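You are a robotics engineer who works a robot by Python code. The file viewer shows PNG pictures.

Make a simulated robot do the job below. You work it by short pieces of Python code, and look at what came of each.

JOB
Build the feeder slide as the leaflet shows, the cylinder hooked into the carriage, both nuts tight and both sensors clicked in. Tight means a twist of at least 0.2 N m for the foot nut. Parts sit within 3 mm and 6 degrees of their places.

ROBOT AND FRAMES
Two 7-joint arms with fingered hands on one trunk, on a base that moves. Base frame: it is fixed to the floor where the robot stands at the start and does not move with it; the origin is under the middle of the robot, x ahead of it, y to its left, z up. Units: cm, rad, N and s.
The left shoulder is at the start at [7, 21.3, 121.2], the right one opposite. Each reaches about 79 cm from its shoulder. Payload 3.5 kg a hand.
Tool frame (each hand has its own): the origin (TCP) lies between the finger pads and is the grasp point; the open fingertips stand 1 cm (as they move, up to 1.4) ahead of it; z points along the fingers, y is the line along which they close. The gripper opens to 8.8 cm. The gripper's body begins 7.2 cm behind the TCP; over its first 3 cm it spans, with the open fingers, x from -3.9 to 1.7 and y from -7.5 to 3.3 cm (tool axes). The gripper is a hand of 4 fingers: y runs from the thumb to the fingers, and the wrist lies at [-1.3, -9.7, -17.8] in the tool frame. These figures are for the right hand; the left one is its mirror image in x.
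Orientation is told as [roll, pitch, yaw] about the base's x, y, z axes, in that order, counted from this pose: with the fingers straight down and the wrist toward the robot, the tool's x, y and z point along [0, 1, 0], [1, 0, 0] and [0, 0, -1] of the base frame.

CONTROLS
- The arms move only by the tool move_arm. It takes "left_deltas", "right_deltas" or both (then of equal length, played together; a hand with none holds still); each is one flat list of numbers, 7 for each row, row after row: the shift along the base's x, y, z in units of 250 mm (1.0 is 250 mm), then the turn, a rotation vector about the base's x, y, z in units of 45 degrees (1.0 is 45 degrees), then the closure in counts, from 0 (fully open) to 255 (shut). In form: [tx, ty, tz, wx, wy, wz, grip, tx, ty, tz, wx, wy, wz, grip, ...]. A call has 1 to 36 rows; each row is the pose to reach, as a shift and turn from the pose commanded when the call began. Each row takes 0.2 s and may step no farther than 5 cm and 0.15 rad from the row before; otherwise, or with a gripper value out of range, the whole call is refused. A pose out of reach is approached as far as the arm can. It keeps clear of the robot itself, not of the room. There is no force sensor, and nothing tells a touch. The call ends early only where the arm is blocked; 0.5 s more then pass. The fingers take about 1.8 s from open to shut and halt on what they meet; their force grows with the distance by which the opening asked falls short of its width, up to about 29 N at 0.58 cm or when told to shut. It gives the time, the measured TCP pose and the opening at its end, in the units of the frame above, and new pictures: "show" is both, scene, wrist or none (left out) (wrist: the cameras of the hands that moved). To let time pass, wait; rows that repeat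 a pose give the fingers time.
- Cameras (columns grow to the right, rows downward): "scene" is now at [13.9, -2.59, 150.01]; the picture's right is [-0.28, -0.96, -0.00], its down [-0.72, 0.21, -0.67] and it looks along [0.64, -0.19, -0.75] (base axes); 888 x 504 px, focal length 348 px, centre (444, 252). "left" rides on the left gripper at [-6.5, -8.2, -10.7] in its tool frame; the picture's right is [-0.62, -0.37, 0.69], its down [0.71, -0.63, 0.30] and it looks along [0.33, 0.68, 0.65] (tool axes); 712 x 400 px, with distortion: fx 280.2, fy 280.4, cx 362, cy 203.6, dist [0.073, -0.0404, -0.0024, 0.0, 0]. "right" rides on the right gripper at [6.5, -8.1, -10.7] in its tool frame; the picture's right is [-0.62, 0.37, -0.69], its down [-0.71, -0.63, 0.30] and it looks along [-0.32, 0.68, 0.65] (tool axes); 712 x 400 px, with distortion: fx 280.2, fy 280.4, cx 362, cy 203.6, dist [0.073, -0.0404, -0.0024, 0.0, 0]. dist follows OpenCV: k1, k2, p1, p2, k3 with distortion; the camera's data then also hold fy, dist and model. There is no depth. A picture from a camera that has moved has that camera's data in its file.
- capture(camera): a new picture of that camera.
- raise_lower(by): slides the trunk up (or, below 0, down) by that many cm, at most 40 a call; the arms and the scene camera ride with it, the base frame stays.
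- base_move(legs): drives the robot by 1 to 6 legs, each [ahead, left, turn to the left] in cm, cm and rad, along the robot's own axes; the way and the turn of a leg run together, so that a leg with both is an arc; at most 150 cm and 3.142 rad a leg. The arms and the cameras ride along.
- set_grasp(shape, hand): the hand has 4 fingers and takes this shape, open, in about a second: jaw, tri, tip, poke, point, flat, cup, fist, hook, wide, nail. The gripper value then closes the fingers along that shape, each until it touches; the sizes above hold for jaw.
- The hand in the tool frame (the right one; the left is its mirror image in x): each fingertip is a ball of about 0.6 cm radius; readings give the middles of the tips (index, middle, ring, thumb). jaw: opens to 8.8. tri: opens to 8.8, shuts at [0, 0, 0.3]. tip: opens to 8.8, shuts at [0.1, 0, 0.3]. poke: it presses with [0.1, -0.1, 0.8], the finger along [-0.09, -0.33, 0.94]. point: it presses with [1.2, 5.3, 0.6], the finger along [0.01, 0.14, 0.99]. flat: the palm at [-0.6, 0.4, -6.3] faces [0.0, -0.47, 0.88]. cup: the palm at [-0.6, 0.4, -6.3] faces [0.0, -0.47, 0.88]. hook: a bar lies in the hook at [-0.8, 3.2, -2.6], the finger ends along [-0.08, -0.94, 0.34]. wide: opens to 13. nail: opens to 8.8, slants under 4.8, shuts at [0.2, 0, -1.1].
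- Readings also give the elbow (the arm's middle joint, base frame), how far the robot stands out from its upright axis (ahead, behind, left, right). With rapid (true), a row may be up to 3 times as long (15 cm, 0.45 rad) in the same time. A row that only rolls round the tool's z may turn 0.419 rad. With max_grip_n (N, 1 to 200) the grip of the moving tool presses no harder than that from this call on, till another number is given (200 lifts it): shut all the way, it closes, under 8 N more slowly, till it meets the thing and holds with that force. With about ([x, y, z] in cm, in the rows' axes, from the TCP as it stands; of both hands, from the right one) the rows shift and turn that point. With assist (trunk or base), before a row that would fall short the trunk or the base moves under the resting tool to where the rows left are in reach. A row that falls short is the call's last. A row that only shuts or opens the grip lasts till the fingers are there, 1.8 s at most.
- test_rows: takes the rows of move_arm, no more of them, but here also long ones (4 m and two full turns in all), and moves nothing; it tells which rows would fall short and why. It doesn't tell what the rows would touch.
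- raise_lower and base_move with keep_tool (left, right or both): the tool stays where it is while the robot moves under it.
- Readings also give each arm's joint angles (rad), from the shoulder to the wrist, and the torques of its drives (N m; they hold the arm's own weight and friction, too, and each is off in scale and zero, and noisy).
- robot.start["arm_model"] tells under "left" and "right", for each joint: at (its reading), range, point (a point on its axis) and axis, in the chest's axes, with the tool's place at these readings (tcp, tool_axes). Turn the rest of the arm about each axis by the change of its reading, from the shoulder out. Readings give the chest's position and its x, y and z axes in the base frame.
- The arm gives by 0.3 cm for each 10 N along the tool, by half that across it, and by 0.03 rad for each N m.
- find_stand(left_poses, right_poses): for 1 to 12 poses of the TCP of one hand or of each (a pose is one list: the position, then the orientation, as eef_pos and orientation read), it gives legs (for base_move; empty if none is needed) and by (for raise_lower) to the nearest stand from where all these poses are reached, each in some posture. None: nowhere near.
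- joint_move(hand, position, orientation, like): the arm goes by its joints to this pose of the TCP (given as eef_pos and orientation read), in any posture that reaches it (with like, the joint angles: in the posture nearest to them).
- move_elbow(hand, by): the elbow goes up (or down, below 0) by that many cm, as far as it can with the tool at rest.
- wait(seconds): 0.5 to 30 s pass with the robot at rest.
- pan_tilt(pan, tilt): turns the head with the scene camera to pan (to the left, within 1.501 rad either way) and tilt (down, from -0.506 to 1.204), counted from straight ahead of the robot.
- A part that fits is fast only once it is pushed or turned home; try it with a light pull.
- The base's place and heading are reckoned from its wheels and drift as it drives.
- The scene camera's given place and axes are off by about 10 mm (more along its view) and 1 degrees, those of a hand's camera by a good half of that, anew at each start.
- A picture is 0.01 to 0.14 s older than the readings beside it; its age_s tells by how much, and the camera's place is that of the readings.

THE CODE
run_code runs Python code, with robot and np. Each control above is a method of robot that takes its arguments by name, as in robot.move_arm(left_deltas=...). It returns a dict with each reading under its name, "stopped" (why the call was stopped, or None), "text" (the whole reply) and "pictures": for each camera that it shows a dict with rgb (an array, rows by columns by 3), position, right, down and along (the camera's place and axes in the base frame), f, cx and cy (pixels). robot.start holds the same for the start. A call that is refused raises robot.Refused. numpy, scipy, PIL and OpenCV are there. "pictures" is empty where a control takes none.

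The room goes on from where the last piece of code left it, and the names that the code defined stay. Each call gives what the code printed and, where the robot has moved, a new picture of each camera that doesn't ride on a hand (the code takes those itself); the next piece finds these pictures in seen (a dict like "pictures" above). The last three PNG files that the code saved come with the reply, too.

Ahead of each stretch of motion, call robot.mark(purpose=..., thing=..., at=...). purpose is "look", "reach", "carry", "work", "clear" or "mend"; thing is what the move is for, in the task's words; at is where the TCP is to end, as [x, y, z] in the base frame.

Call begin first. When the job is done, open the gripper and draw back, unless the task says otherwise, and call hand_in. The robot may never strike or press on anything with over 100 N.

Request:
begin()

```text
The code runs in /workdir/runs/start0.
time: 0.0
left_eef_pos: [51.82, 5.23, 106.41]
left_orientation: [-0.001, 0.003, 0.0]
left_gripper_width: 8.76
left_shape: jaw
left_fingertips: [[-0.54, 4.94, 0.13], [0.91, 4.99, 0.35], [2.25, 4.93, 0.06], [0.06, -4.97, 0.08]]
left_joint angles: [2.512, 0.023, 0.668, 1.915, 0.642, -0.021, 0.188]
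left_joint torques: [10.6, 2.63, 2.21, -4.57, 0.18, 0.46, 0.01]
left_elbow: [26.03, 20.35, 143.68]
right_eef_pos: [37.34, -36.44, 112.88]
right_orientation: [0.002, 0.002, 0.0]
right_gripper_width: 8.77
right_shape: jaw
right_fingertips: [[0.5, 4.87, 0.16], [-0.83, 5.01, 0.31], [-2.28, 5.0, 0.01], [0.03, -4.97, 0.16]]
right_joint angles: [2.965, -0.066, -0.942, 2.349, -0.686, -0.206, -0.559]
right_joint torques: [5.32, -3.0, -0.74, -5.66, -0.34, 0.49, 0.04]
right_elbow: [14.02, -21.72, 149.76]
trunk travel left (down, up): [-77.5, 6.5]
robot x, y, heading: [0.14, 0.21, -0.004]
stands out: [58.3, 26.5, 27.7, 42.7]
chest position: [0.29, -0.11, 121.18]
chest axes: [[1.0, 0.0, -0.0025], [0.0, 1.0, 0.0008], [0.0025, -0.0008, 1.0]]
head pan, tilt: [-0.283, 0.84]
at 0 s; pictures: scene
```

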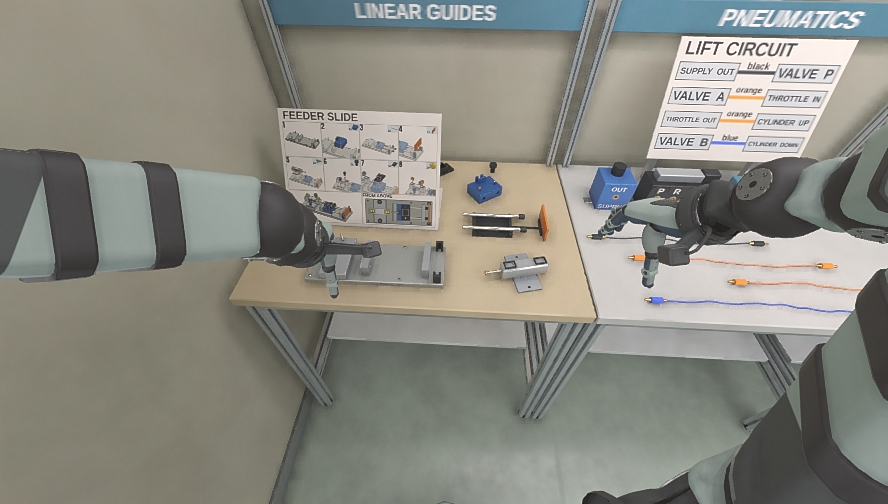

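```python
from PIL import Image
import cv2, json
print(robot.start.keys())
P={}
for c in ['scene','left','right']:
    r=robot.capture(camera=c)
    p=r['pictures'][c]; P[c]=p
    print(c,{k:v for k,v in p.items() if k!='rgb'})
    Image.fromarray(p['rgb']).save(f'{c}0.png')
im=Image.fromarray(P['scene']['rgb']).crop((260,90,580,310)).resize((1600,1100),Image.LANCZOS); im.save('scene0.png')
print(json.dumps(robot.start['arm_model'],default=str))
```

```text
dict_keys(['stopped', 'text', 'time', 'left_eef_pos', 'left_orientation', 'left_gripper_width', 'left_shape', 'left_fingertips', 'left_joint angles', 'left_joint torques', 'left_elbow', 'right_eef_pos', 'right_orientation', 'right_gripper_width', 'right_shape', 'right_fingertips', 'right_joint angles', 'right_joint torques', 'right_elbow', 'trunk travel left (down, up)', 'robot x, y, heading', 'stands out', 'chest position', 'chest axes', 'head pan, tilt', 'pictures', 'arm_model'])
scene {'position': array([ 13.9 ,  -2.59, 150.01]), 'right': array([-2.784e-01, -9.605e-01, -1.000e-04]), 'down': array([-0.7168,  0.2078, -0.6656]), 'along': array([ 0.6393, -0.1852, -0.7463]), 'f': 348.0, 'cx': 444.0, 'cy': 252.0, 'age_s': 0.117}
left {'position': array([ 43.83,  -1.4 , 117.08]), 'right': array([-0.3676, -0.6202, -0.6929]), 'down': array([-0.6306,  0.7139, -0.3044]), 'along': array([ 0.6835,  0.3251, -0.6536]), 'f': 280.2, 'cx': 362.0, 'cy': 203.6, 'fy': 280.4, 'dist': array([ 0.073 , -0.0404, -0.0024,  0.    ,  0.    ]), 'model': 'radial', 'age_s': 0.091}
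right {'position': array([ 29.16, -30.04, 123.81]), 'right': array([ 0.3705, -0.6208,  0.691 ]), 'down': array([-0.6305, -0.7143, -0.3038]), 'along': array([ 0.6821, -0.3231, -0.656 ]), 'f': 280.2, 'cx': 362.0, 'cy': 203.6, 'fy': 280.4, 'dist': array([ 0.073 , -0.0404, -0.0024,  0.    ,  0.    ]), 'model': 'radial', 'age_s': 0.102}
{"left": {"at": [2.51188, 0.02234, 0.66864, 1.91428, 0.64176, -0.02112, 0.18884], "range": [[-1.15192, 2.96706], [-0.40143, 2.56563], [-2.56563, 2.56563], [0.03491, 2.51327], [-1.46608, 1.46608], [-2.00713, 2.00713], [-3.00197, 3.00197]], "point": [[6.7, 14.64, 0.02], [6.7, 21.39, 0.02], [11.9, 21.59, 7.18], [25.88, 20.27, 22.6], [37.15, 6.62, 8.96], [41.64, 6.59, 3.3], [44.97, 6.58, -1.08]], "axis": [[0.0, -1.0, 0.0008], [-0.8096, 0.0005, 0.587], [-0.5868, -0.0229, -0.8094], [0.4916, 0.7842, -0.3786], [0.7692, -0.1872, 0.611], [-0.1495, -0.9823, -0.1128], [-0.605, 0.0006, 0.7963]], "slides": [false, false, false, false, false, false, false], "tcp": [51.4, 5.31, -14.45], "tool_axes": [[0.0, 1.0, -0.0008], [1.0, 0.0, 0.0039], [0.0039, -0.0008, -1.0]]}, "right": {"at": [2.96497, -0.0665, -0.94178, 2.34974, -0.68591, -0.20612, -0.5592], "range": [[-1.15192, 2.96706], [-0.40143, 2.56563], [-2.56563, 2.56563], [0.03491, 2.51327], [-1.46608, 1.46608], [-2.00713, 2.00713], [-3.00197, 3.00197]], "point": [[6.7, -14.44, 0.04], [6.7, -21.19, 0.05], [8.23, -20.6, 8.75], [13.51, -21.54, 28.91], [21.65, -36.81, 14.77], [26.93, -37.6, 9.89], [30.26, -37.6, 5.51]], "axis": [[0.0, -1.0, 0.0008], [0.9849, -0.0001, -0.1734], [0.173, 0.0672, 0.9826], [0.7895, 0.587, -0.1792], [-0.5367, 0.5189, -0.6653], [-0.4225, -0.8478, -0.3204], [0.605, -0.0006, -0.7962]], "slides": [false, false, false, false, false, false, false], "tcp": [36.69, -36.35, -7.85], "tool_axes":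 [[0.0001, 1.0, -0.0007], [1.0, -0.0001, 0.004], [0.004, -0.0007, -1.0]]}}
at 0 s; pictures: left0.png, right0.png, scene0.png
```

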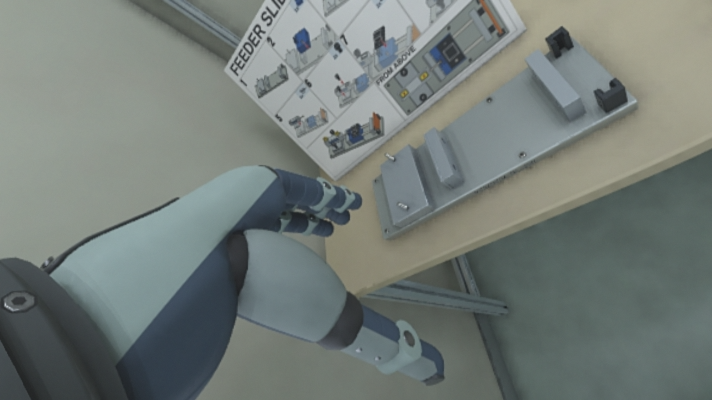

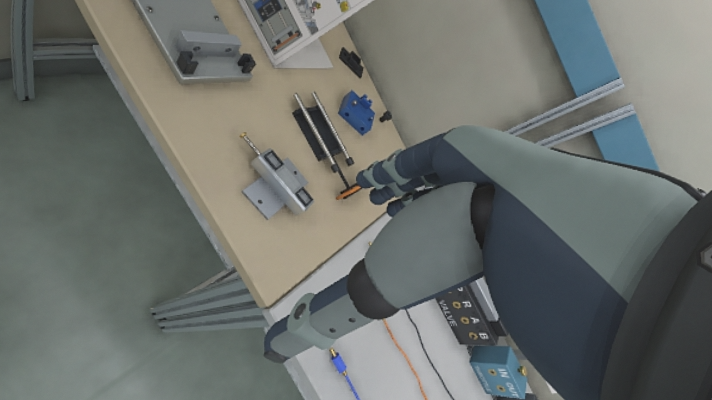

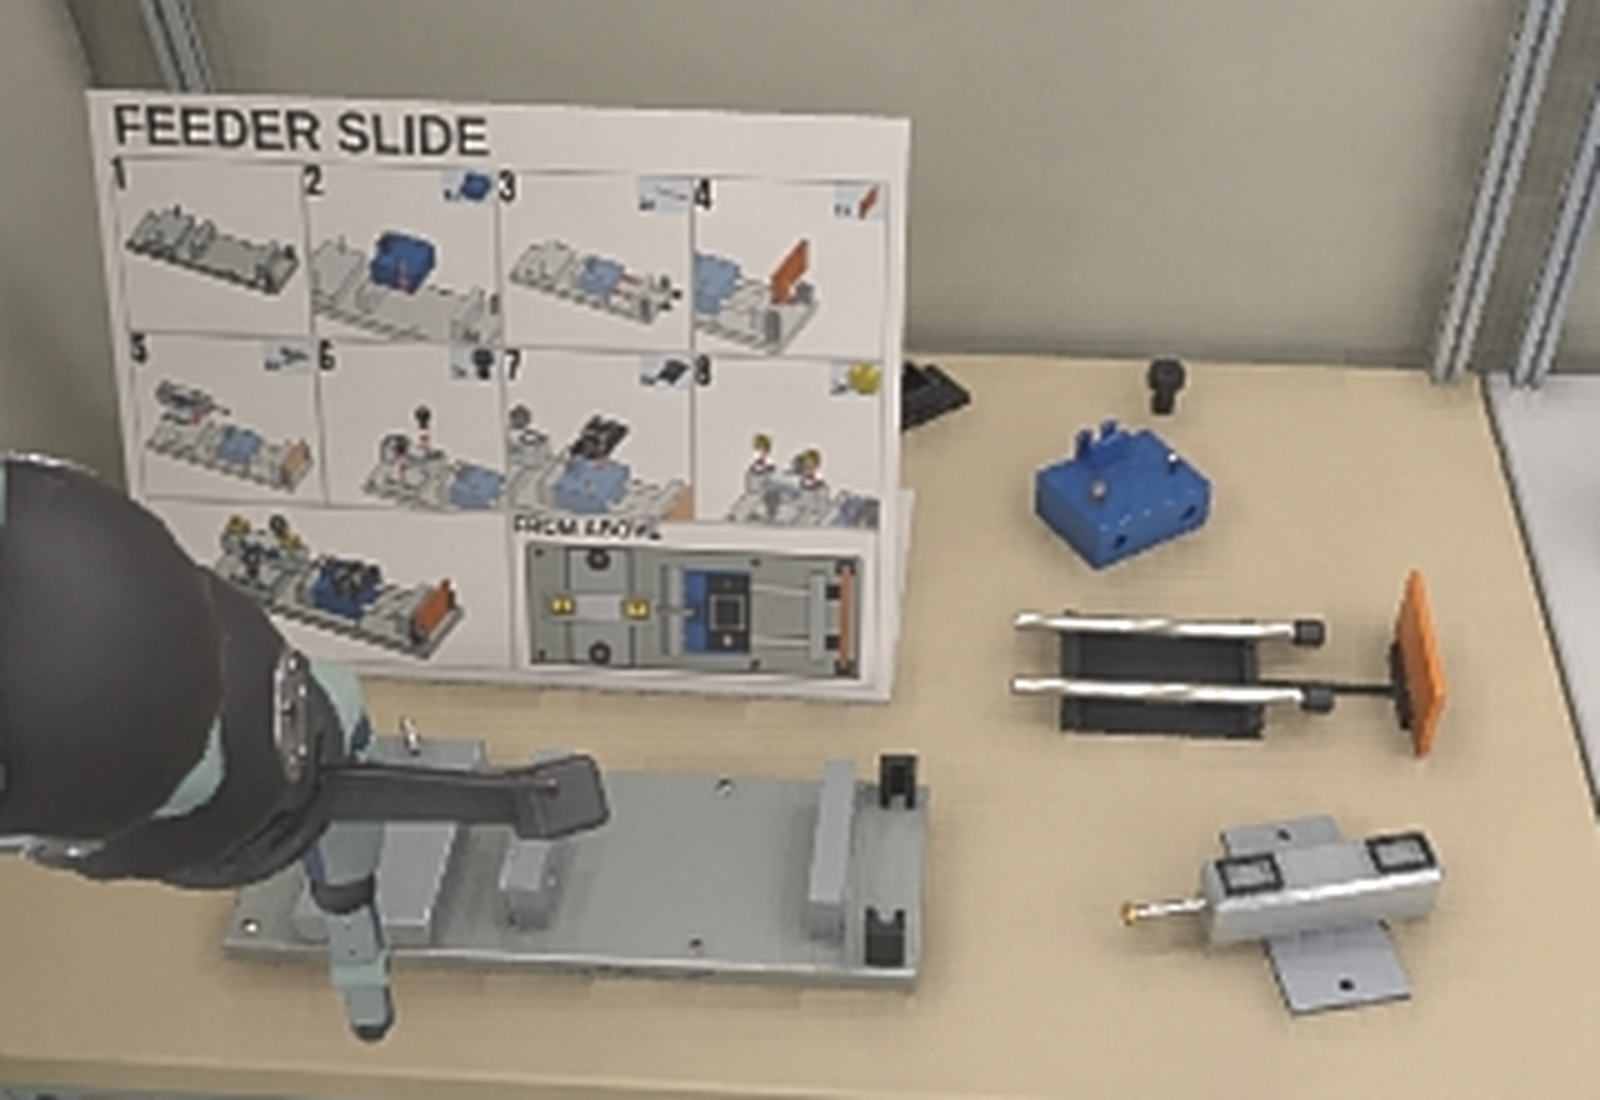

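```python
from scipy.spatial.transform import Rotation as Rot
def KD(p):
    K=np.array([[p['f'],0,p['cx']],[0,p.get('fy',p['f']),p['cy']],[0,0,1.]])
    D=np.array(p.get('dist',np.zeros(5)),float)
    return K,D
def camR(p):
    M=np.stack([p['right'],p['down'],p['along']],1)
    U,s,Vt=np.linalg.svd(M); return U@Vt
def ray(p,u,v):
    K,D=KD(p)
    n=cv2.undistortPoints(np.array([[[u,v]]],float),K,D)[0,0]
    d=camR(p)@np.array([n[0],n[1],1.]); return np.array(p['position'],float),d/np.linalg.norm(d)
def onz(p,u,v,z):
    o,d=ray(p,u,v); return o+d*(z-o[2])/d[2]
def proj(p,X):
    X=np.atleast_2d(np.array(X,float)); K,D=KD(p)
    Xc=(X-np.array(p['position']))@camR(p)
    uv=cv2.projectPoints(Xc,np.zeros(3),np.zeros(3),K,D)[0][:,0]
    return uv
def tri(*obs):
    A=np.zeros((3,3));b=np.zeros(3);rs=[]
    for p,u,v in obs:
        o,d=ray(p,u,v);M=np.eye(3)-np.outer(d,d);A+=M;b+=M@o;rs.append((o,M))
    X=np.linalg.solve(A,b)
    return X.round(2),[round(float(np.linalg.norm(M@(X-o))),2) for o,M in rs]
def avgcap(c,n=6):
    ims=[];
    for i in range(n):
        p=robot.capture(camera=c)['pictures'][c]; ims.append(p['rgb'].astype(float))
    p=dict(p); p['rgb']=np.mean(ims,0).round().astype(np.uint8); return p
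from PIL import ImageDraw
def crop(p,box,s,name,grid=0,pts=None):
    im=Image.fromarray(p['rgb']).crop(box); im=im.resize((im.width*s,im.height*s),Image.BICUBIC)
    d=ImageDraw.Draw(im)
    if grid:
        for u in range((box[0]//grid+1)*grid,box[2],grid):
            x=(u-box[0]+.5)*s; d.line([x,0,x,8],fill=(255,0,0)); d.text((x+2,8),str(u),fill=(255,0,0))
        for v in range((box[1]//grid+1)*grid,box[3],grid):
            y=(v-box[1]+.5)*s; d.line([0,y,8,y],fill=(255,0,0)); d.text((10,y-4),str(v),fill=(255,0,0))
    if pts is not None:
        for u,v in pts:
            x=(u-box[0]+.5)*s;y=(v-box[1]+.5)*s; d.ellipse([x-3,y-3,x+3,y+3],outline=(255,0,0))
    im.save(name)
P0={c:avgcap(c) for c in P}
S,L,Rr=P0['scene'],P0['left'],P0['right']
print('hole near',tri((S,399,278.5),(L,522,155)))
print('hole far',tri((S,404.6,247),(L,489,100)))
print('corner hole',tri((S,310,275),(L,387,232)))
print('rod tip',tri((S,485.5,272.4),(Rr,243,135)))
print('nut',tri((S,493,165),(Rr,387,116)))
print('table corner',tri((S,596,319),(Rr,265,305)))
crop(L,(215,0,535,200),5,'a.png')
crop(Rr,(220,20,420,230),6,'b.png')
crop(S,(270,100,450,240),8,'c.png')
```

```text
hole near (array([59.35, -5.53, 91.26]), [0.46, 0.46])
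hole far (array([71.97, -9.25, 86.14]), [0.74, 0.74])
corner hole (array([68.09, 12.68, 87.54]), [0.85, 0.85])
rod tip (array([ 58.5 , -25.49,  87.  ]), [0.54, 0.54])
nut (array([ 97.23, -42.14,  87.14]), [0.81, 0.81])
table corner (array([ 41.6 , -43.81,  86.18]), [0.02, 0.02])
at 0 s; pictures: a.png, b.png, c.png
```

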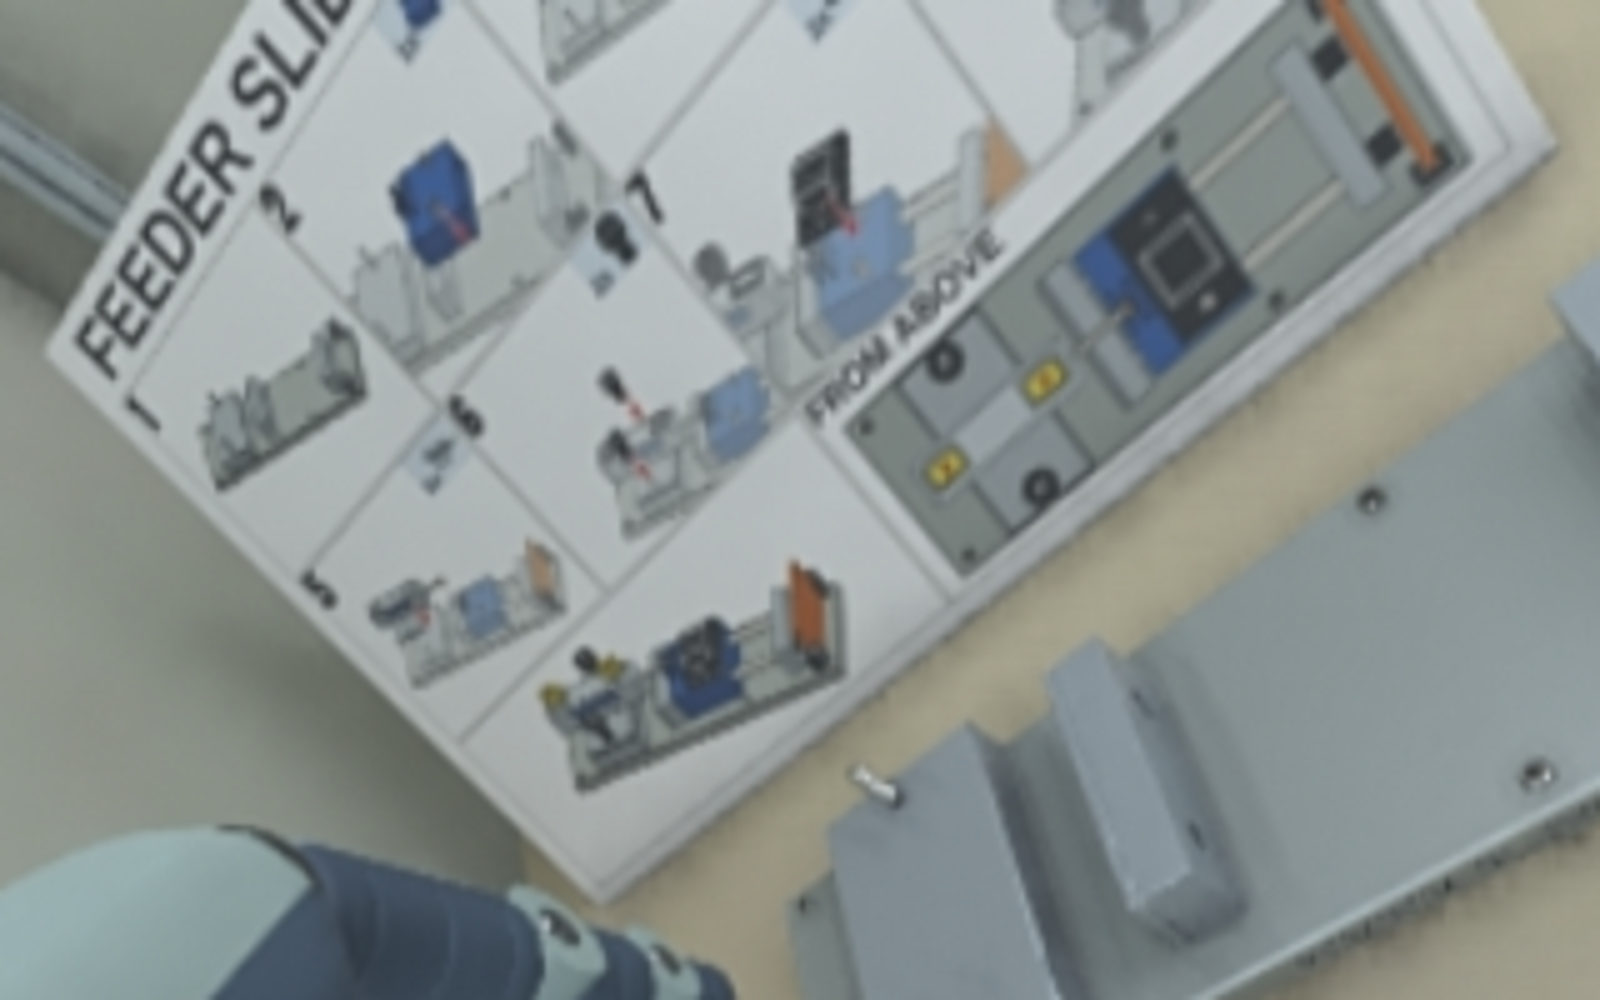

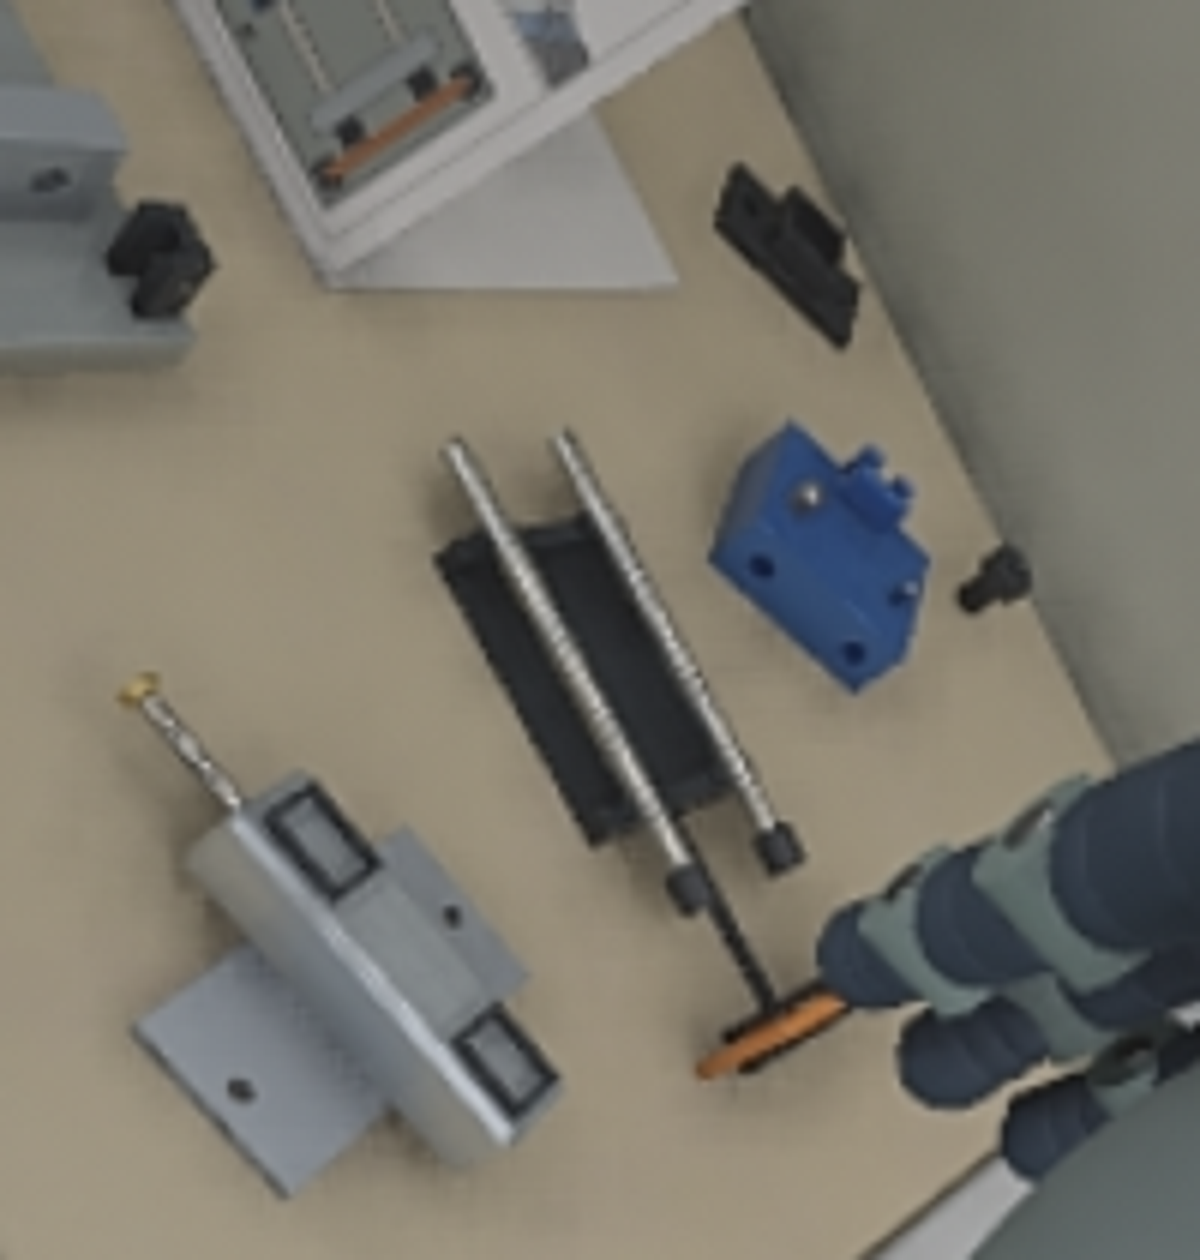

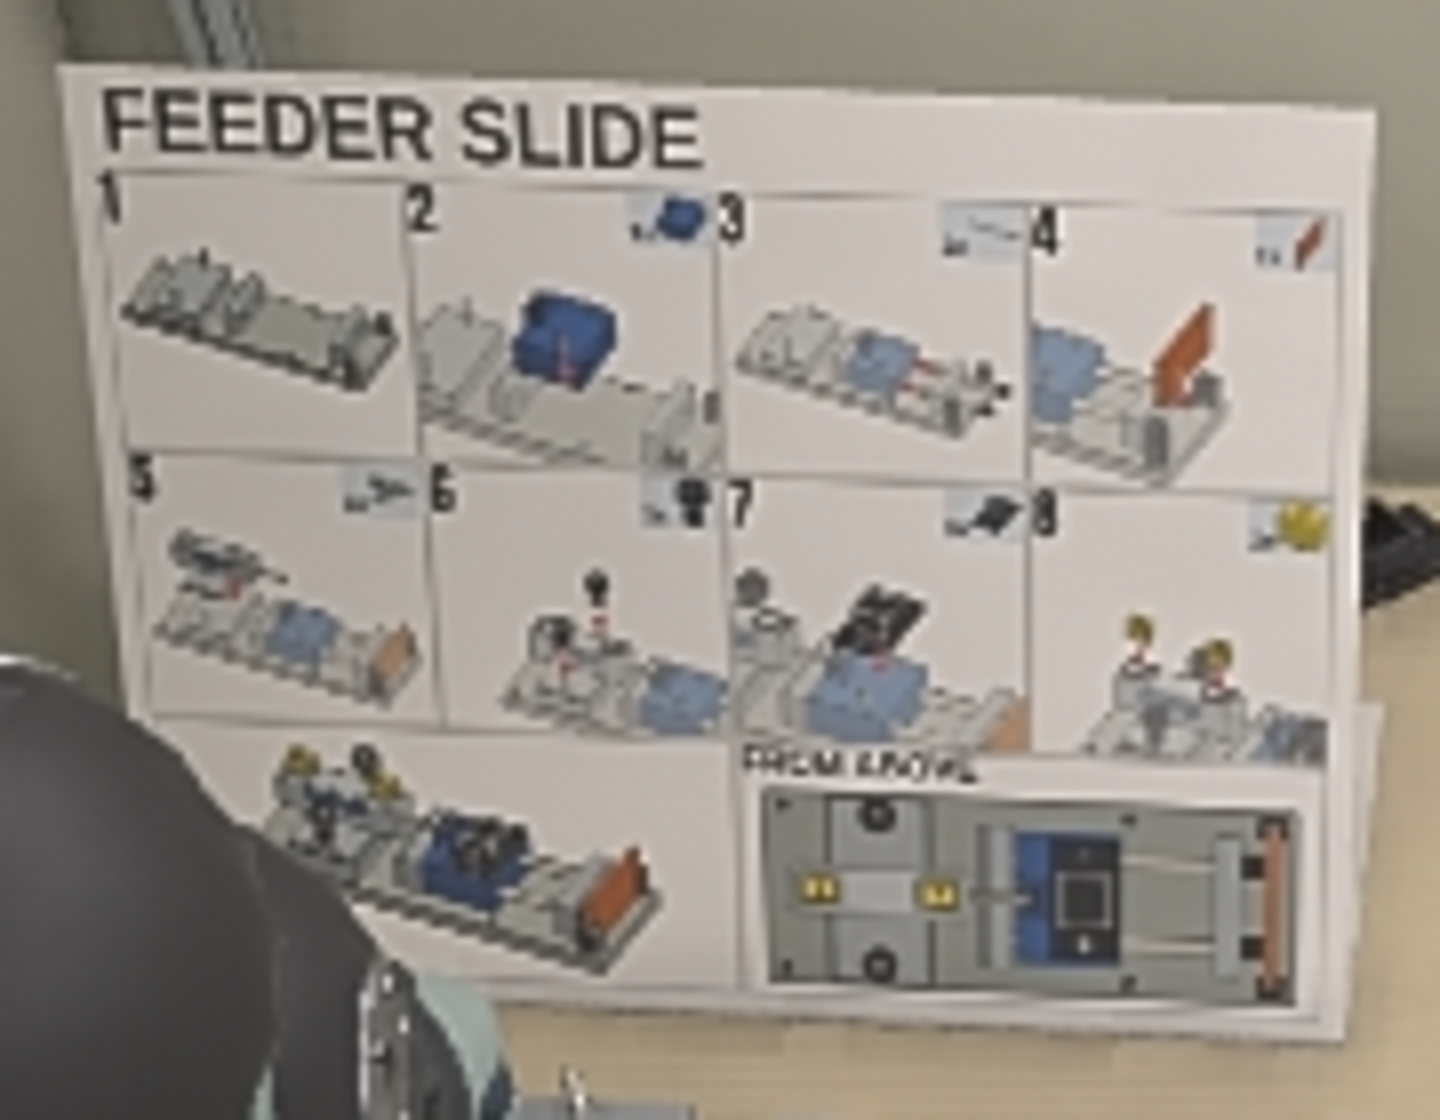

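```python
for n,(u,v) in dict(fl=(230,299),fr=(596,318),br=(556,165),bmid=(445,161),plateNL=(305,279),plateNR=(443,284),plateFR=(446,247),leafR=(438,230),leafL=(292,224),cyl=(524,272),carr=(485,195),nut=(493,172),nest=(446,170),orange=(543,228),rack=(492,230)).items():
    print(n,onz(S,u,v,85.5).round(1))
for n,(u,v) in dict(legL=(328,404),legR=(530,418),wall1=(305,400),wall2=(270,500)).items():
    print(n,onz(S,u,v,0).round(1))
Image.fromarray(S['rgb']).resize((1776,1008),Image.LANCZOS).save('a.png')
print(robot.start['text'])
```

```text
fl [69.  30.9 85.5]
fr [ 42.1 -44.4  85.5]
br [ 95.  -63.4  85.5]
bmid [107.  -29.9  85.5]
plateNL [70.1 14.8 85.5]
plateNR [ 59.8 -15.6  85.5]
plateFR [ 70.6 -19.6  85.5]
leafR [ 77.1 -19.2  85.5]
leafL [90.1 17.7 85.5]
cyl [ 57.8 -35.   85.5]
carr [ 87.2 -36.2  85.5]
nut [ 97.1 -42.6  85.5]
nest [102.2 -28.8  85.5]
orange [ 70.  -46.1  85.5]
rack [ 73.1 -32.9  85.5]
legL [74.5 30.1  0. ]
legR [ 46.1 -48.2   0. ]
wall1 [78.8 39.2  0. ]
wall2 [46.8 51.9  0. ]
time: 0.0
left_eef_pos: [51.82, 5.23, 106.41]
left_orientation: [-0.001, 0.003, 0.0]
left_gripper_width: 8.76
left_shape: jaw
left_fingertips: [[-0.54, 4.94, 0.13], [0.91, 4.99, 0.35], [2.25, 4.93, 0.06], [0.06, -4.97, 0.08]]
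left_joint angles: [2.512, 0.023, 0.668, 1.915, 0.642, -0.021, 0.188]
left_joint torques: [10.6, 2.63, 2.21, -4.57, 0.18, 0.46, 0.01]
left_elbow: [26.03, 20.35, 143.68]
right_eef_pos: [37.34, -36.44, 112.88]
right_orientation: [0.002, 0.002, 0.0]
right_gripper_width: 8.77
right_shape: jaw
right_fingertips: [[0.5, 4.87, 0.16], [-0.83, 5.01, 0.31], [-2.28, 5.0, 0.01], [0.03, -4.97, 0.16]]
right_joint angles: [2.965, -0.066, -0.942, 2.349, -0.686, -0.206, -0.559]
right_joint torques: [5.32, -3.0, -0.74, -5.66, -0.34, 0.49, 0.04]
right_elbow: [14.02, -21.72, 149.76]
trunk travel left (down, up): [-77.5, 6.5]
robot x, y, heading: [0.14, 0.21, -0.004]
stands out: [58.3, 26.5, 27.7, 42.7]
chest position: [0.29, -0.11, 121.18]
chest axes: [[1.0, 0.0, -0.0025], [0.0, 1.0, 0.0008], [0.0025, -0.0008, 1.0]]
head pan, tilt: [-0.283, 0.84]
at 0 s; pictures: a.png
```

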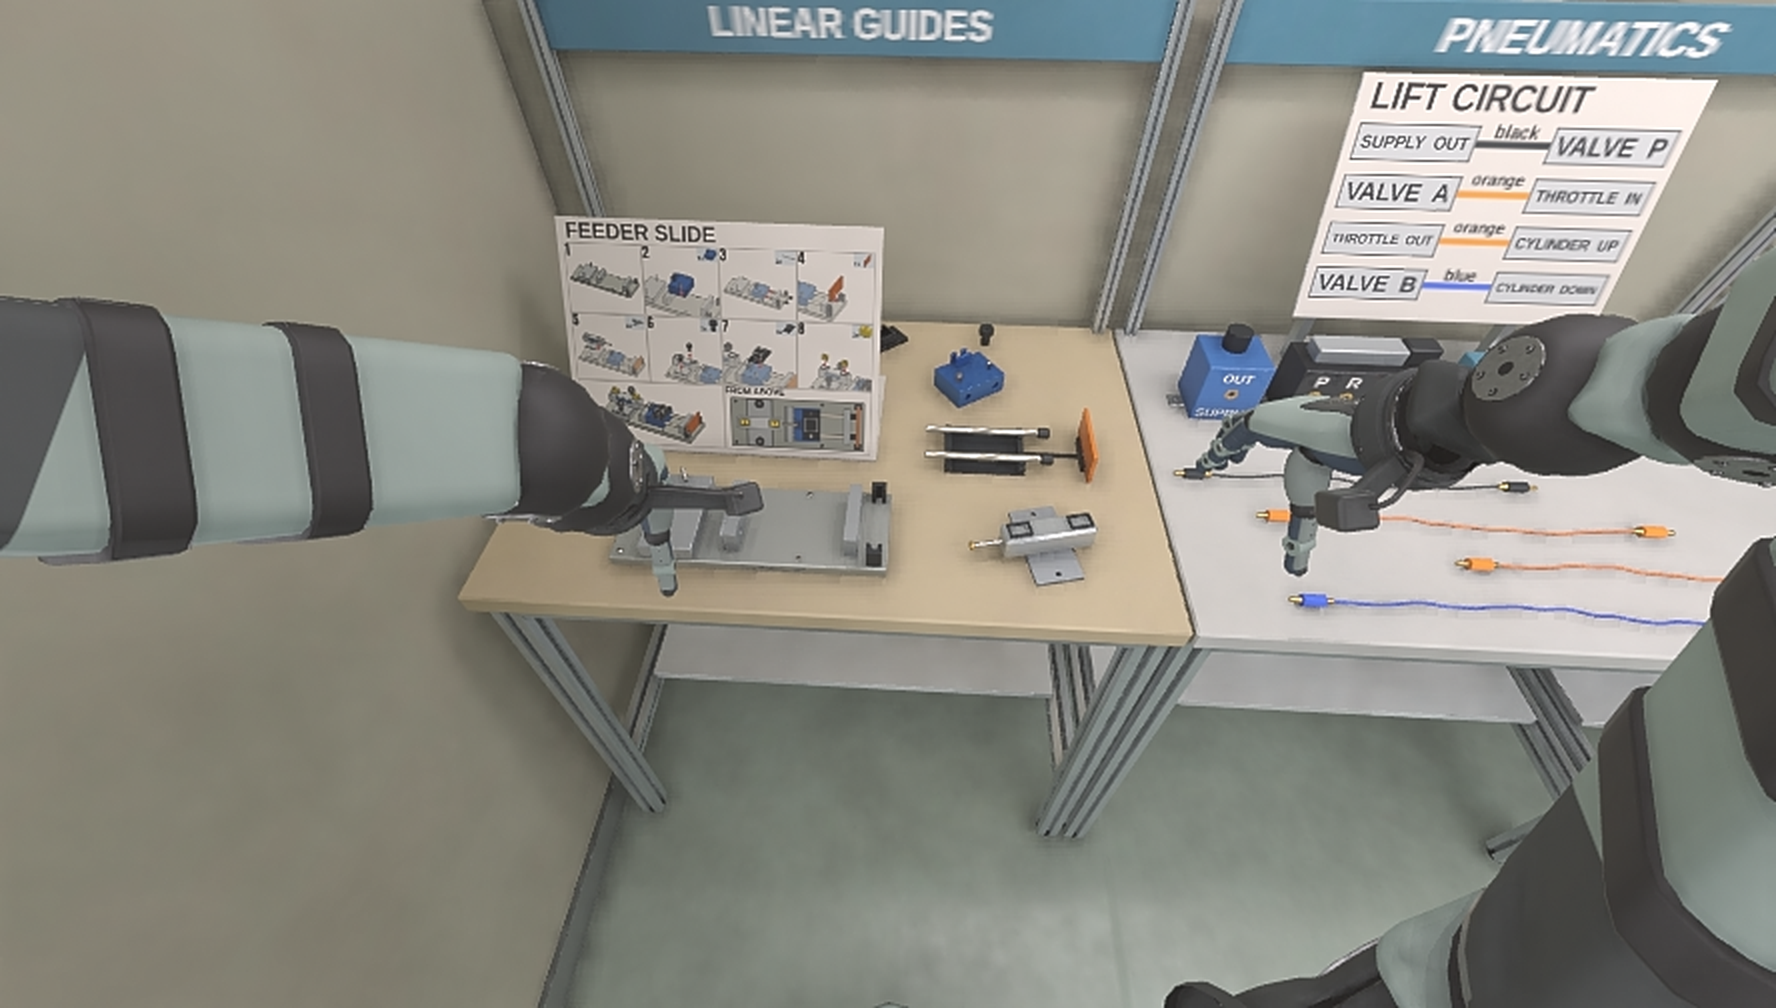

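```python
TH=-0.343
RT=Rot.from_euler('z',TH).as_matrix()   # table axes in base frame
def T2B(p): return np.array(p,float)@RT.T
def B2T(p): return np.array(p,float)@RT
R0=np.array([[0,1,0],[1,0,0],[0,0,-1.]]).T
def o2R(o): return Rot.from_euler('xyz',o).as_matrix()@R0
def R2o(R): return Rot.from_matrix(R@R0.T).as_euler('xyz')
last=robot.capture(camera='scene')
print(last.keys())
ST=dict(robot.start)
def upd(r):
    for k,v in r.items():
        if k!='pictures': ST[k]=v
    return r
def pose(h): return np.array(ST[h+'_eef_pos'],float), o2R(ST[h+'_orientation'])
GR={'left':0,'right':0}
def rows_from(h,path):
    p0,Ra=pose(h); out=[]
    for p,R,g in path:
        out+=list((np.array(p)-p0)/25)+list(Rot.from_matrix(R@Ra.T).as_rotvec()/(np.pi/4))+[float(g)]
    return [float(x) for x in out]
from scipy.interpolate import CubicSpline, PchipInterpolator
def plan(h,wps,v=4.0,w=0.13,ease=True,start=None):
    # wps: list of (pos,R,grip) in base frame ; returns dense smooth path
    p0,Ra=pose(h) if start is None else start
    ps=[p0]+[np.array(x[0],float) for x in wps]; Rs=[Ra]+[x[1] for x in wps]; gs=[GR[h]]+[x[2] for x in wps]
    rv=[Rot.from_matrix(Rs[i+1]@Rs[i].T).as_rotvec() for i in range(len(wps))]
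    L=[max(np.linalg.norm(ps[i+1]-ps[i])/v,np.linalg.norm(rv[i])/w,1e-3) for i in range(len(wps))]
    s=np.r_[0,np.cumsum(L)]
    f=PchipInterpolator(s,np.array(ps)) if len(wps)>1 else None
    n=int(np.ceil(s[-1]+(1.5 if ease else 0)))
    while True:
        t=np.arange(1,n+1)/n
        if ease and n>2:
            wt=np.ones(n); wt[0]=.55; wt[-1]=.35; wt[-2]=min(wt[-2],.75); t=np.cumsum(wt)/wt.sum()
        path=[]
        for x in t*s[-1]:
            i=min(np.searchsorted(s,x-1e-9)-1,len(L)-1); i=max(i,0); a=(x-s[i])/L[i]
            p=f(min(x,s[-1])) if f is not None else ps[0]+a*(ps[1]-ps[0])
            path.append((p,Rot.from_rotvec(rv[i]*a).as_matrix()@Rs[i],gs[i]+a*(gs[i+1]-gs[i])))
        q=[(p0,Ra,0)]+path
        if all(np.linalg.norm(q[i+1][0]-q[i][0])<4.9 and np.linalg.norm(Rot.from_matrix(q[i+1][1]@q[i][1].T).as_rotvec())<max(0.148,w*1.02) for i in range(n)): break
        n+=1
    return [(p,R,min(255,max(0,round(g)))) for p,R,g in path]
def rep(h):
    p,R=pose(h); o=R2o(RT.T@R)
    print(h,'T',B2T(p).round(2),'rpy(deg)',np.degrees(o).round(1),'w',ST[h+'_gripper_width'],'q',ST[h+'_joint angles'],'elbowT',B2T(ST[h+'_elbow']).round(0),'tau',ST[h+'_joint torques'],'t',ST['time'])
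def run(h,path,**kw):
    r=None
    for i in range(0,len(path),36):
        r=upd(robot.move_arm(**{h+'_deltas':rows_from(h,path[i:i+36])},**kw)); GR[h]=path[i:i+36][-1][2]
        if r['stopped']: print('STOPPED',r['stopped']); break
    rep(h); return r
def test(h,path):
    r=robot.test_rows(**{h+'_deltas':rows_from(h,path[:36])}); print(r['text']); return r
def RTool(yaw=0,pitch=0,roll=0): return RT@o2R(np.radians([roll,pitch,yaw]))
path=plan('left',[([33,31,113],o2R([0,0,0]),0)])
test('left',path)
```

```text
dict_keys(['stopped', 'text', 'taken', 'pictures'])
left hand would fall short: row 7, 8, 9, 10 (row 7: joint 1, 4 at its end (1 is at the shoulder); short by 2.0 cm and 0.0 rad; the last pose is in reach with the trunk moved by -20.0 cm; with assist the robot looks for a place from which the rows are in reach)
left fingertips at the last pose, as now bent (base frame): [[37.9, 30.5, 112.9], [38.0, 31.9, 112.8], [38.0, 33.3, 113.1], [28.0, 31.0, 113.0]]
at 0 s; pictures: scene
```

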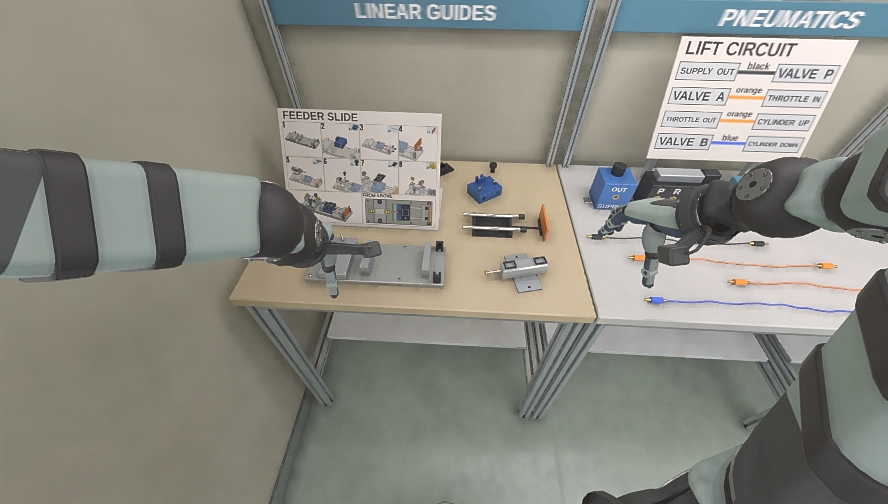

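```python
AM=robot.start['arm_model']
def fk(h,q):
    m=AM[h]; R=np.eye(3); t=np.zeros(3); pts=[];axs=[]
    for i in range(7):
        a=np.array(m['axis'][i]); a=a/np.linalg.norm(a); p=np.array(m['point'][i])
        pts.append(R@p+t); axs.append(R@a)
        Ri=Rot.from_rotvec(a*(q[i]-m['at'][i])).as_matrix()
        t=t+R@(p-Ri@p); R=R@Ri
    return R@np.array(m['tcp'])+t, R@np.array(m['tool_axes']).T, np.array(pts),np.array(axs)
from scipy.optimize import least_squares
def ik(h,p,R,q0,wreg=0.02):
    rg=np.array(AM[h]['range']); lo,hi=rg[:,0]+.02,rg[:,1]-.02
    q0=np.clip(q0,lo+1e-4,hi-1e-4)
    def f(q):
        x,Rx,_,_=fk(h,q); return np.r_[x-p,20*Rot.from_matrix(Rx@R.T).as_rotvec(),wreg*(q-q0)]
    def J(q):
        x,Rx,P_,A=fk(h,q); return np.vstack([np.cross(A,x-P_).T,20*A.T,wreg*np.eye(7)])
    s=least_squares(f,q0,J,bounds=(lo,hi),max_nfev=60)
    return s.x,np.linalg.norm(s.fun[:6])
def reach(h,pT,yaw,chest,pitch=0,roll=0,n=6,q0=None):
    R=o2R(np.radians([roll,pitch,yaw])); p=np.array(pT)-np.array(chest)
    rg=np.array(AM[h]['range']); rs=np.random.RandomState(0); best=None
    for k in range(n):
        qq=(np.array(AM[h]['at']) if q0 is None else q0) if k==0 else rs.uniform(rg[:,0],rg[:,1])
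        q,e=ik(h,p,R,qq)
        if best is None or e<best[1]: best=(q,e)
        if e<0.05: break
    return best
import time
t0=time.time()
for ch in ([26,7,121],[32,7,121],[32,7,127]):
  print('chest',ch)
  for h,n,p in [('right','carr',[94,-5,88]),('right','nut',[106,-7.5,88]),('right','nest',[106,7,87]),('right','cyl',[66,-13.5,88]),('right','orange',[81,-20,89]),('right','rod',[80,-10,88]),('right','platR',[67,5,89]),('right','carrP',[67,19,89]),('right','cylP',[67,31,91]),('left','cylP',[67,31,91]),('left','cyl',[66,-13.5,88]),('left','carrP',[67,19,89])]:
    print(h,n.ljust(7),''.join('#' if reach(h,p,y,ch,n=3)[1]<0.1 else '.' for y in range(-180,181,20)))
print(time.time()-t0)
```

```text
chest [26, 7, 121]
right carr    .......#####.......
right nut     ...................
right nest    ...................
right cyl     ###################
right orange  .###############...
right rod     .##.##############.
right platR   ##....#############
right carrP   ........#########..
right cylP    ..........#####....
left cylP    ###################
left cyl     ...#######.........
left carrP   ###################
chest [32, 7, 121]
right carr    .....#########.....
right nut     ...................
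right nest    ...................
right cyl     ########..#########
right orange  ###################
right rod     ###################
right platR   ###.....###########
right carrP   .........#########.
right cylP    ..........######...
left cylP    #########...#######
left cyl     ...#######.........
left carrP   ###################
chest [32, 7, 127]
right carr    ......########.....
right nut     ...................
right nest    ...................
right cyl     ###################
right orange  ###################
right rod     ###################
right platR   ###.....###########
right carrP   ........##########.
right cylP    ..........#####....
left cylP    ###################
left cyl     ...#######.........
left carrP   ###################
74.41157293319702
at 0 s; pictures: none, as the robot has not moved
```

```python
path=plan('left',[([38,35,111],o2R([0,0,0]),0)])
r=robot.test_rows(left_deltas=rows_from('left',path)); print(r['text'])
if 'fall short' not in r['text']:
    robot.mark(purpose='clear',thing='left hand, out of the way of the leaflet',at=[38,35,111])
    run('left',path)
    tgt=T2B([32,7,0])[:2]; x,y,hd=ST['robot x, y, heading']; th=TH-hd
    d=Rot.from_euler('z',-hd).as_matrix()[:2,:2]@(tgt-[x,y])
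    V=np.array([[np.sin(th)/th,-(1-np.cos(th))/th],[(1-np.cos(th))/th,np.sin(th)/th]])
    leg=np.linalg.solve(V,d); print(leg,th)
    robot.mark(purpose='reach',thing='the bench with the feeder slide parts',at=list(T2B([69,-29,113])))
    r=upd(robot.base_move(legs=[[float(leg[0]),float(leg[1]),float(th)]])); print(r['text'])
    r=upd(robot.pan_tilt(pan=0.0,tilt=1.0)); print(r['text'])
```

```text
left hand would fall short: row 10 (row 10: joint 1, 5 at its end (1 is at the shoulder); short by 1.3 cm and 0.0 rad; another posture of the arm reaches the last pose; with assist the robot looks for a place from which the rows are in reach)
left fingertips at the last pose, as now bent (base frame): [[42.9, 34.5, 110.9], [43.0, 35.9, 110.8], [43.0, 37.3, 111.1], [33.0, 35.0, 111.0]]
at 0 s; pictures: scene
```

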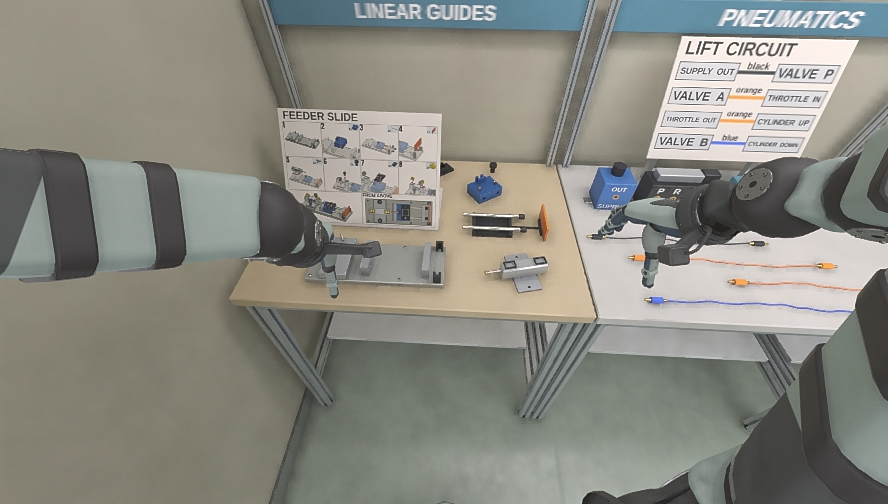

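```python
for cand,yw in [([40,32,109],-0.45),([41,32,110],-0.3),([42,32,110],0)]:
    path=plan('left',[(cand,o2R([0,0,yw]),0)])
    r=robot.test_rows(left_deltas=rows_from('left',path)); print(r['text'])
    if 'fall short' not in r['text']: break
if 'fall short' not in r['text']:
    robot.mark(purpose='clear',thing='left hand, out of the way of the leaflet',at=cand)
    run('left',path)
    tgt=T2B([32,7,0])[:2]; x,y,hd=ST['robot x, y, heading']; th=TH-hd
    d=Rot.from_euler('z',-hd).as_matrix()[:2,:2]@(tgt-[x,y])
    V=np.array([[np.sin(th)/th,-(1-np.cos(th))/th],[(1-np.cos(th))/th,np.sin(th)/th]])
    leg=np.linalg.solve(V,d); print(leg,th)
    robot.mark(purpose='reach',thing='the bench with the feeder slide parts',at=[float(a) for a in T2B([69,-29,113])])
    r=upd(robot.base_move(legs=[[float(leg[0]),float(leg[1]),float(th)]])); print(r['text'])
    r=upd(robot.pan_tilt(pan=0.0,tilt=1.0)); print(r['text'])
```

```text
every row is in reach
left fingertips at the last pose, as now bent (base frame): [[44.2, 29.4, 108.9], [44.9, 30.6, 108.8], [45.5, 31.9, 109.1], [35.5, 34.2, 109.0]]
left T [ 26.92  43.64 109.09] rpy(deg) [-0.1 -0.1 -6.1] w 8.74 q [2.983, 1.494, 0.628, 2.236, 1.26, -0.166, -1.216] elbowT [ -8.  51. 125.] tau [5.45, -9.41, 5.96, -1.85, -0.75, 0.14, 0.06] t 3.1
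[32.77732142  1.27670859] -0.339
time: 8.2
left_eef_pos: [53.02, 27.58, 109.1]
left_orientation: [-0.001, 0.0, -0.556]
left_gripper_width: 8.74
left_shape: jaw
left_fingertips: [[-0.54, 4.94, 0.13], [0.91, 4.99, 0.35], [2.25, 4.93, 0.06], [0.06, -4.97, 0.08]]
left_joint angles: [2.983, 1.494, 0.628, 2.236, 1.258, -0.164, -1.215]
left_joint torques: [5.35, -9.79, 5.82, -1.9, -0.82, 0.15, 0.05]
left_elbow: [25.18, 48.93, 124.56]
right_eef_pos: [43.13, -40.15, 113.09]
right_orientation: [-0.001, 0.002, -0.104]
right_gripper_width: 8.77
right_shape: jaw
right_fingertips: [[0.5, 4.87, 0.16], [-0.83, 5.01, 0.31], [-2.28, 5.0, 0.01], [0.03, -4.97, 0.16]]
right_joint angles: [2.965, -0.068, -0.941, 2.346, -0.686, -0.211, -0.553]
right_joint torques: [5.47, -3.24, -0.68, -5.67, -0.35, 0.45, 0.05]
right_elbow: [21.45, -23.22, 149.88]
trunk travel left (down, up): [-77.4, 6.6]
robot x, y, heading: [9.65, -0.21, -0.103]
stands out: [46.6, 26.5, 57.5, 42.5]
chest position: [10.09, -0.16, 121.06]
chest axes: [[0.9945, -0.1047, -0.0017], [0.1047, 0.9945, -0.0008], [0.0018, 0.0006, 1.0]]
head pan, tilt: [-0.283, 0.84]
stopped in leg 1: the robot was blocked (the scanner: something stands in an arm's way); the commanded pose is now the measured one
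time: 9.3
left_eef_pos: [53.02, 27.58, 109.1]
left_orientation: [-0.001, 0.0, -0.556]
left_gripper_width: 8.74
left_shape: jaw
left_fingertips: [[-0.54, 4.94, 0.13], [0.91, 4.99, 0.35], [2.25, 4.93, 0.06], [0.06, -4.97, 0.08]]
left_joint angles: [2.983, 1.494, 0.628, 2.236, 1.258, -0.164, -1.215]
left_joint torques: [5.14, -9.7, 5.96, -2.28, -0.81, 0.13, 0.02]
left_elbow: [25.18, 48.93, 124.56]
right_eef_pos: [43.14, -40.16, 113.09]
right_orientation: [-0.001, 0.002, -0.104]
right_gripper_width: 8.77
right_shape: jaw
right_fingertips: [[0.5, 4.87, 0.16], [-0.83, 5.01, 0.31], [-2.28, 5.0, 0.01], [0.03, -4.97, 0.16]]
right_joint angles: [2.965, -0.068, -0.941, 2.346, -0.686, -0.211, -0.553]
right_joint torques: [5.33, -2.91, -0.74, -5.8, -0.35, 0.47, 0.05]
right_elbow: [21.45, -23.22, 149.88]
trunk travel left (down, up): [-77.4, 6.6]
robot x, y, heading: [9.65, -0.21, -0.103]
stands out: [46.6, 26.5, 57.5, 42.5]
chest position: [10.09, -0.16, 121.06]
chest axes: [[0.9945, -0.1047, -0.0018], [0.1047, 0.9945, -0.0007], [0.0018, 0.0006, 1.0]]
head pan, tilt: [-0.002, 1.002]
at 9 s; pictures: scene
```

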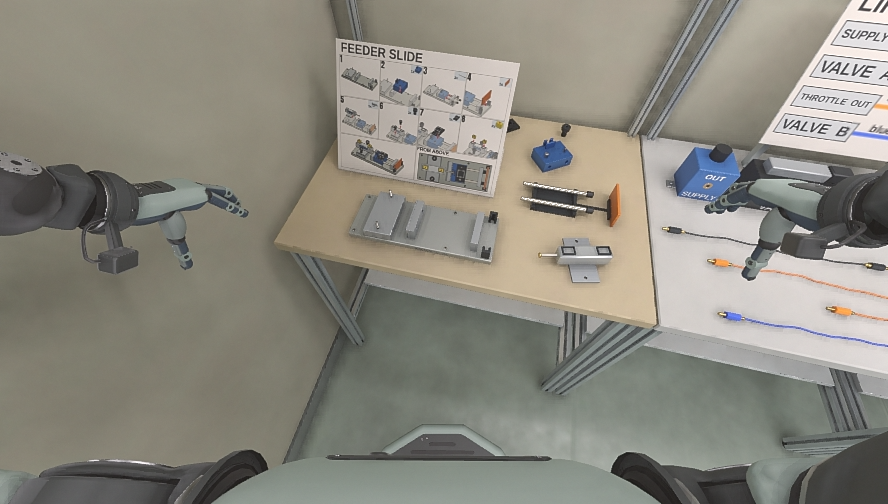

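```python
def chestRT():
    return np.array(ST['chest position'],float), np.array(ST['chest axes'],float).T
def postures(h,p,R,n=25):
    rg=np.array(AM[h]['range']); rs=np.random.RandomState(1); out=[]
    for k in range(n):
        q,e=ik(h,p,R,rs.uniform(rg[:,0],rg[:,1]),wreg=0.005)
        if e<0.1: out.append((fk(h,q)[2][3].round(0),q.round(2)))
    out.sort(key=lambda a:a[0][2]); return out
c,Rc=chestRT(); p,R=pose('left')
print(fk('left',ST['left_joint angles'])[0], Rc.T@(p-c))
for e,q in postures('left',Rc.T@(p-c),Rc.T@R): print(e,q)
print()
for e,q in postures('left',np.array([36,22,-22]),o2R([0,0,-0.45])): print(e,q)
P1=avgcap('scene',3)
for n,(u,v) in dict(wall1=(335,340),wall2=(285,455)).items(): print(n,B2T(onz(P1,u,v,0)).round(1))
for n,(a,b) in dict(leafTL=((278,108),(337,39)),leafTR=((442,113.5),(520,63)),leafBR=((438,230),(493,196)),corner=((596,318),(655,325))).items():
    X,e=tri((S,*a),(P1,*b)); print(n,B2T(X).round(1),e)
```

```text
[ 39.55467131  32.04218041 -11.760088  ] [ 39.811035  32.090573 -11.866082]
[12. 51.  1.] [ 1.24  1.48  2.47  2.21  1.42 -0.13 -1.24]
[11. 51.  1.] [ 1.49  1.5   2.19  2.21  1.38 -0.14 -1.24]
[11. 51.  1.] [ 1.4   1.5   2.29  2.21  1.39 -0.13 -1.24]
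[10. 51.  3.] [ 2.79  1.5   0.82  2.22  1.27 -0.16 -1.22]
[10. 51.  3.] [-0.51  1.64 -2.15  2.22  1.29 -0.16 -1.23]
[10. 51.  3.] [-0.31  1.65 -2.36  2.22  1.26 -0.16 -1.22]
[10. 51.  3.] [-0.63  1.63 -2.02  2.22  1.3  -0.15 -1.23]
[26. 20. 23.] [ 2.48 -0.14 -1.15  2.22 -1.33 -0.15 -0.79]
[25. 20. 23.] [ 2.5  -0.14 -1.13  2.22 -1.31 -0.15 -0.8 ]

wall1 [58.8 64.   0. ]
wall2 [14.1 64.7  0. ]
leafTL [ 85.9  43.  114.1] [0.05, 0.05]
leafTR [ 95.6   7.8 109. ] [0.14, 0.14]
leafBR [83.4  8.2 81.1] [0.02, 0.02]
corner [ 56.4 -28.9  82.4] [0.22, 0.22]
at 9 s; pictures: none, as the robot has not moved
```

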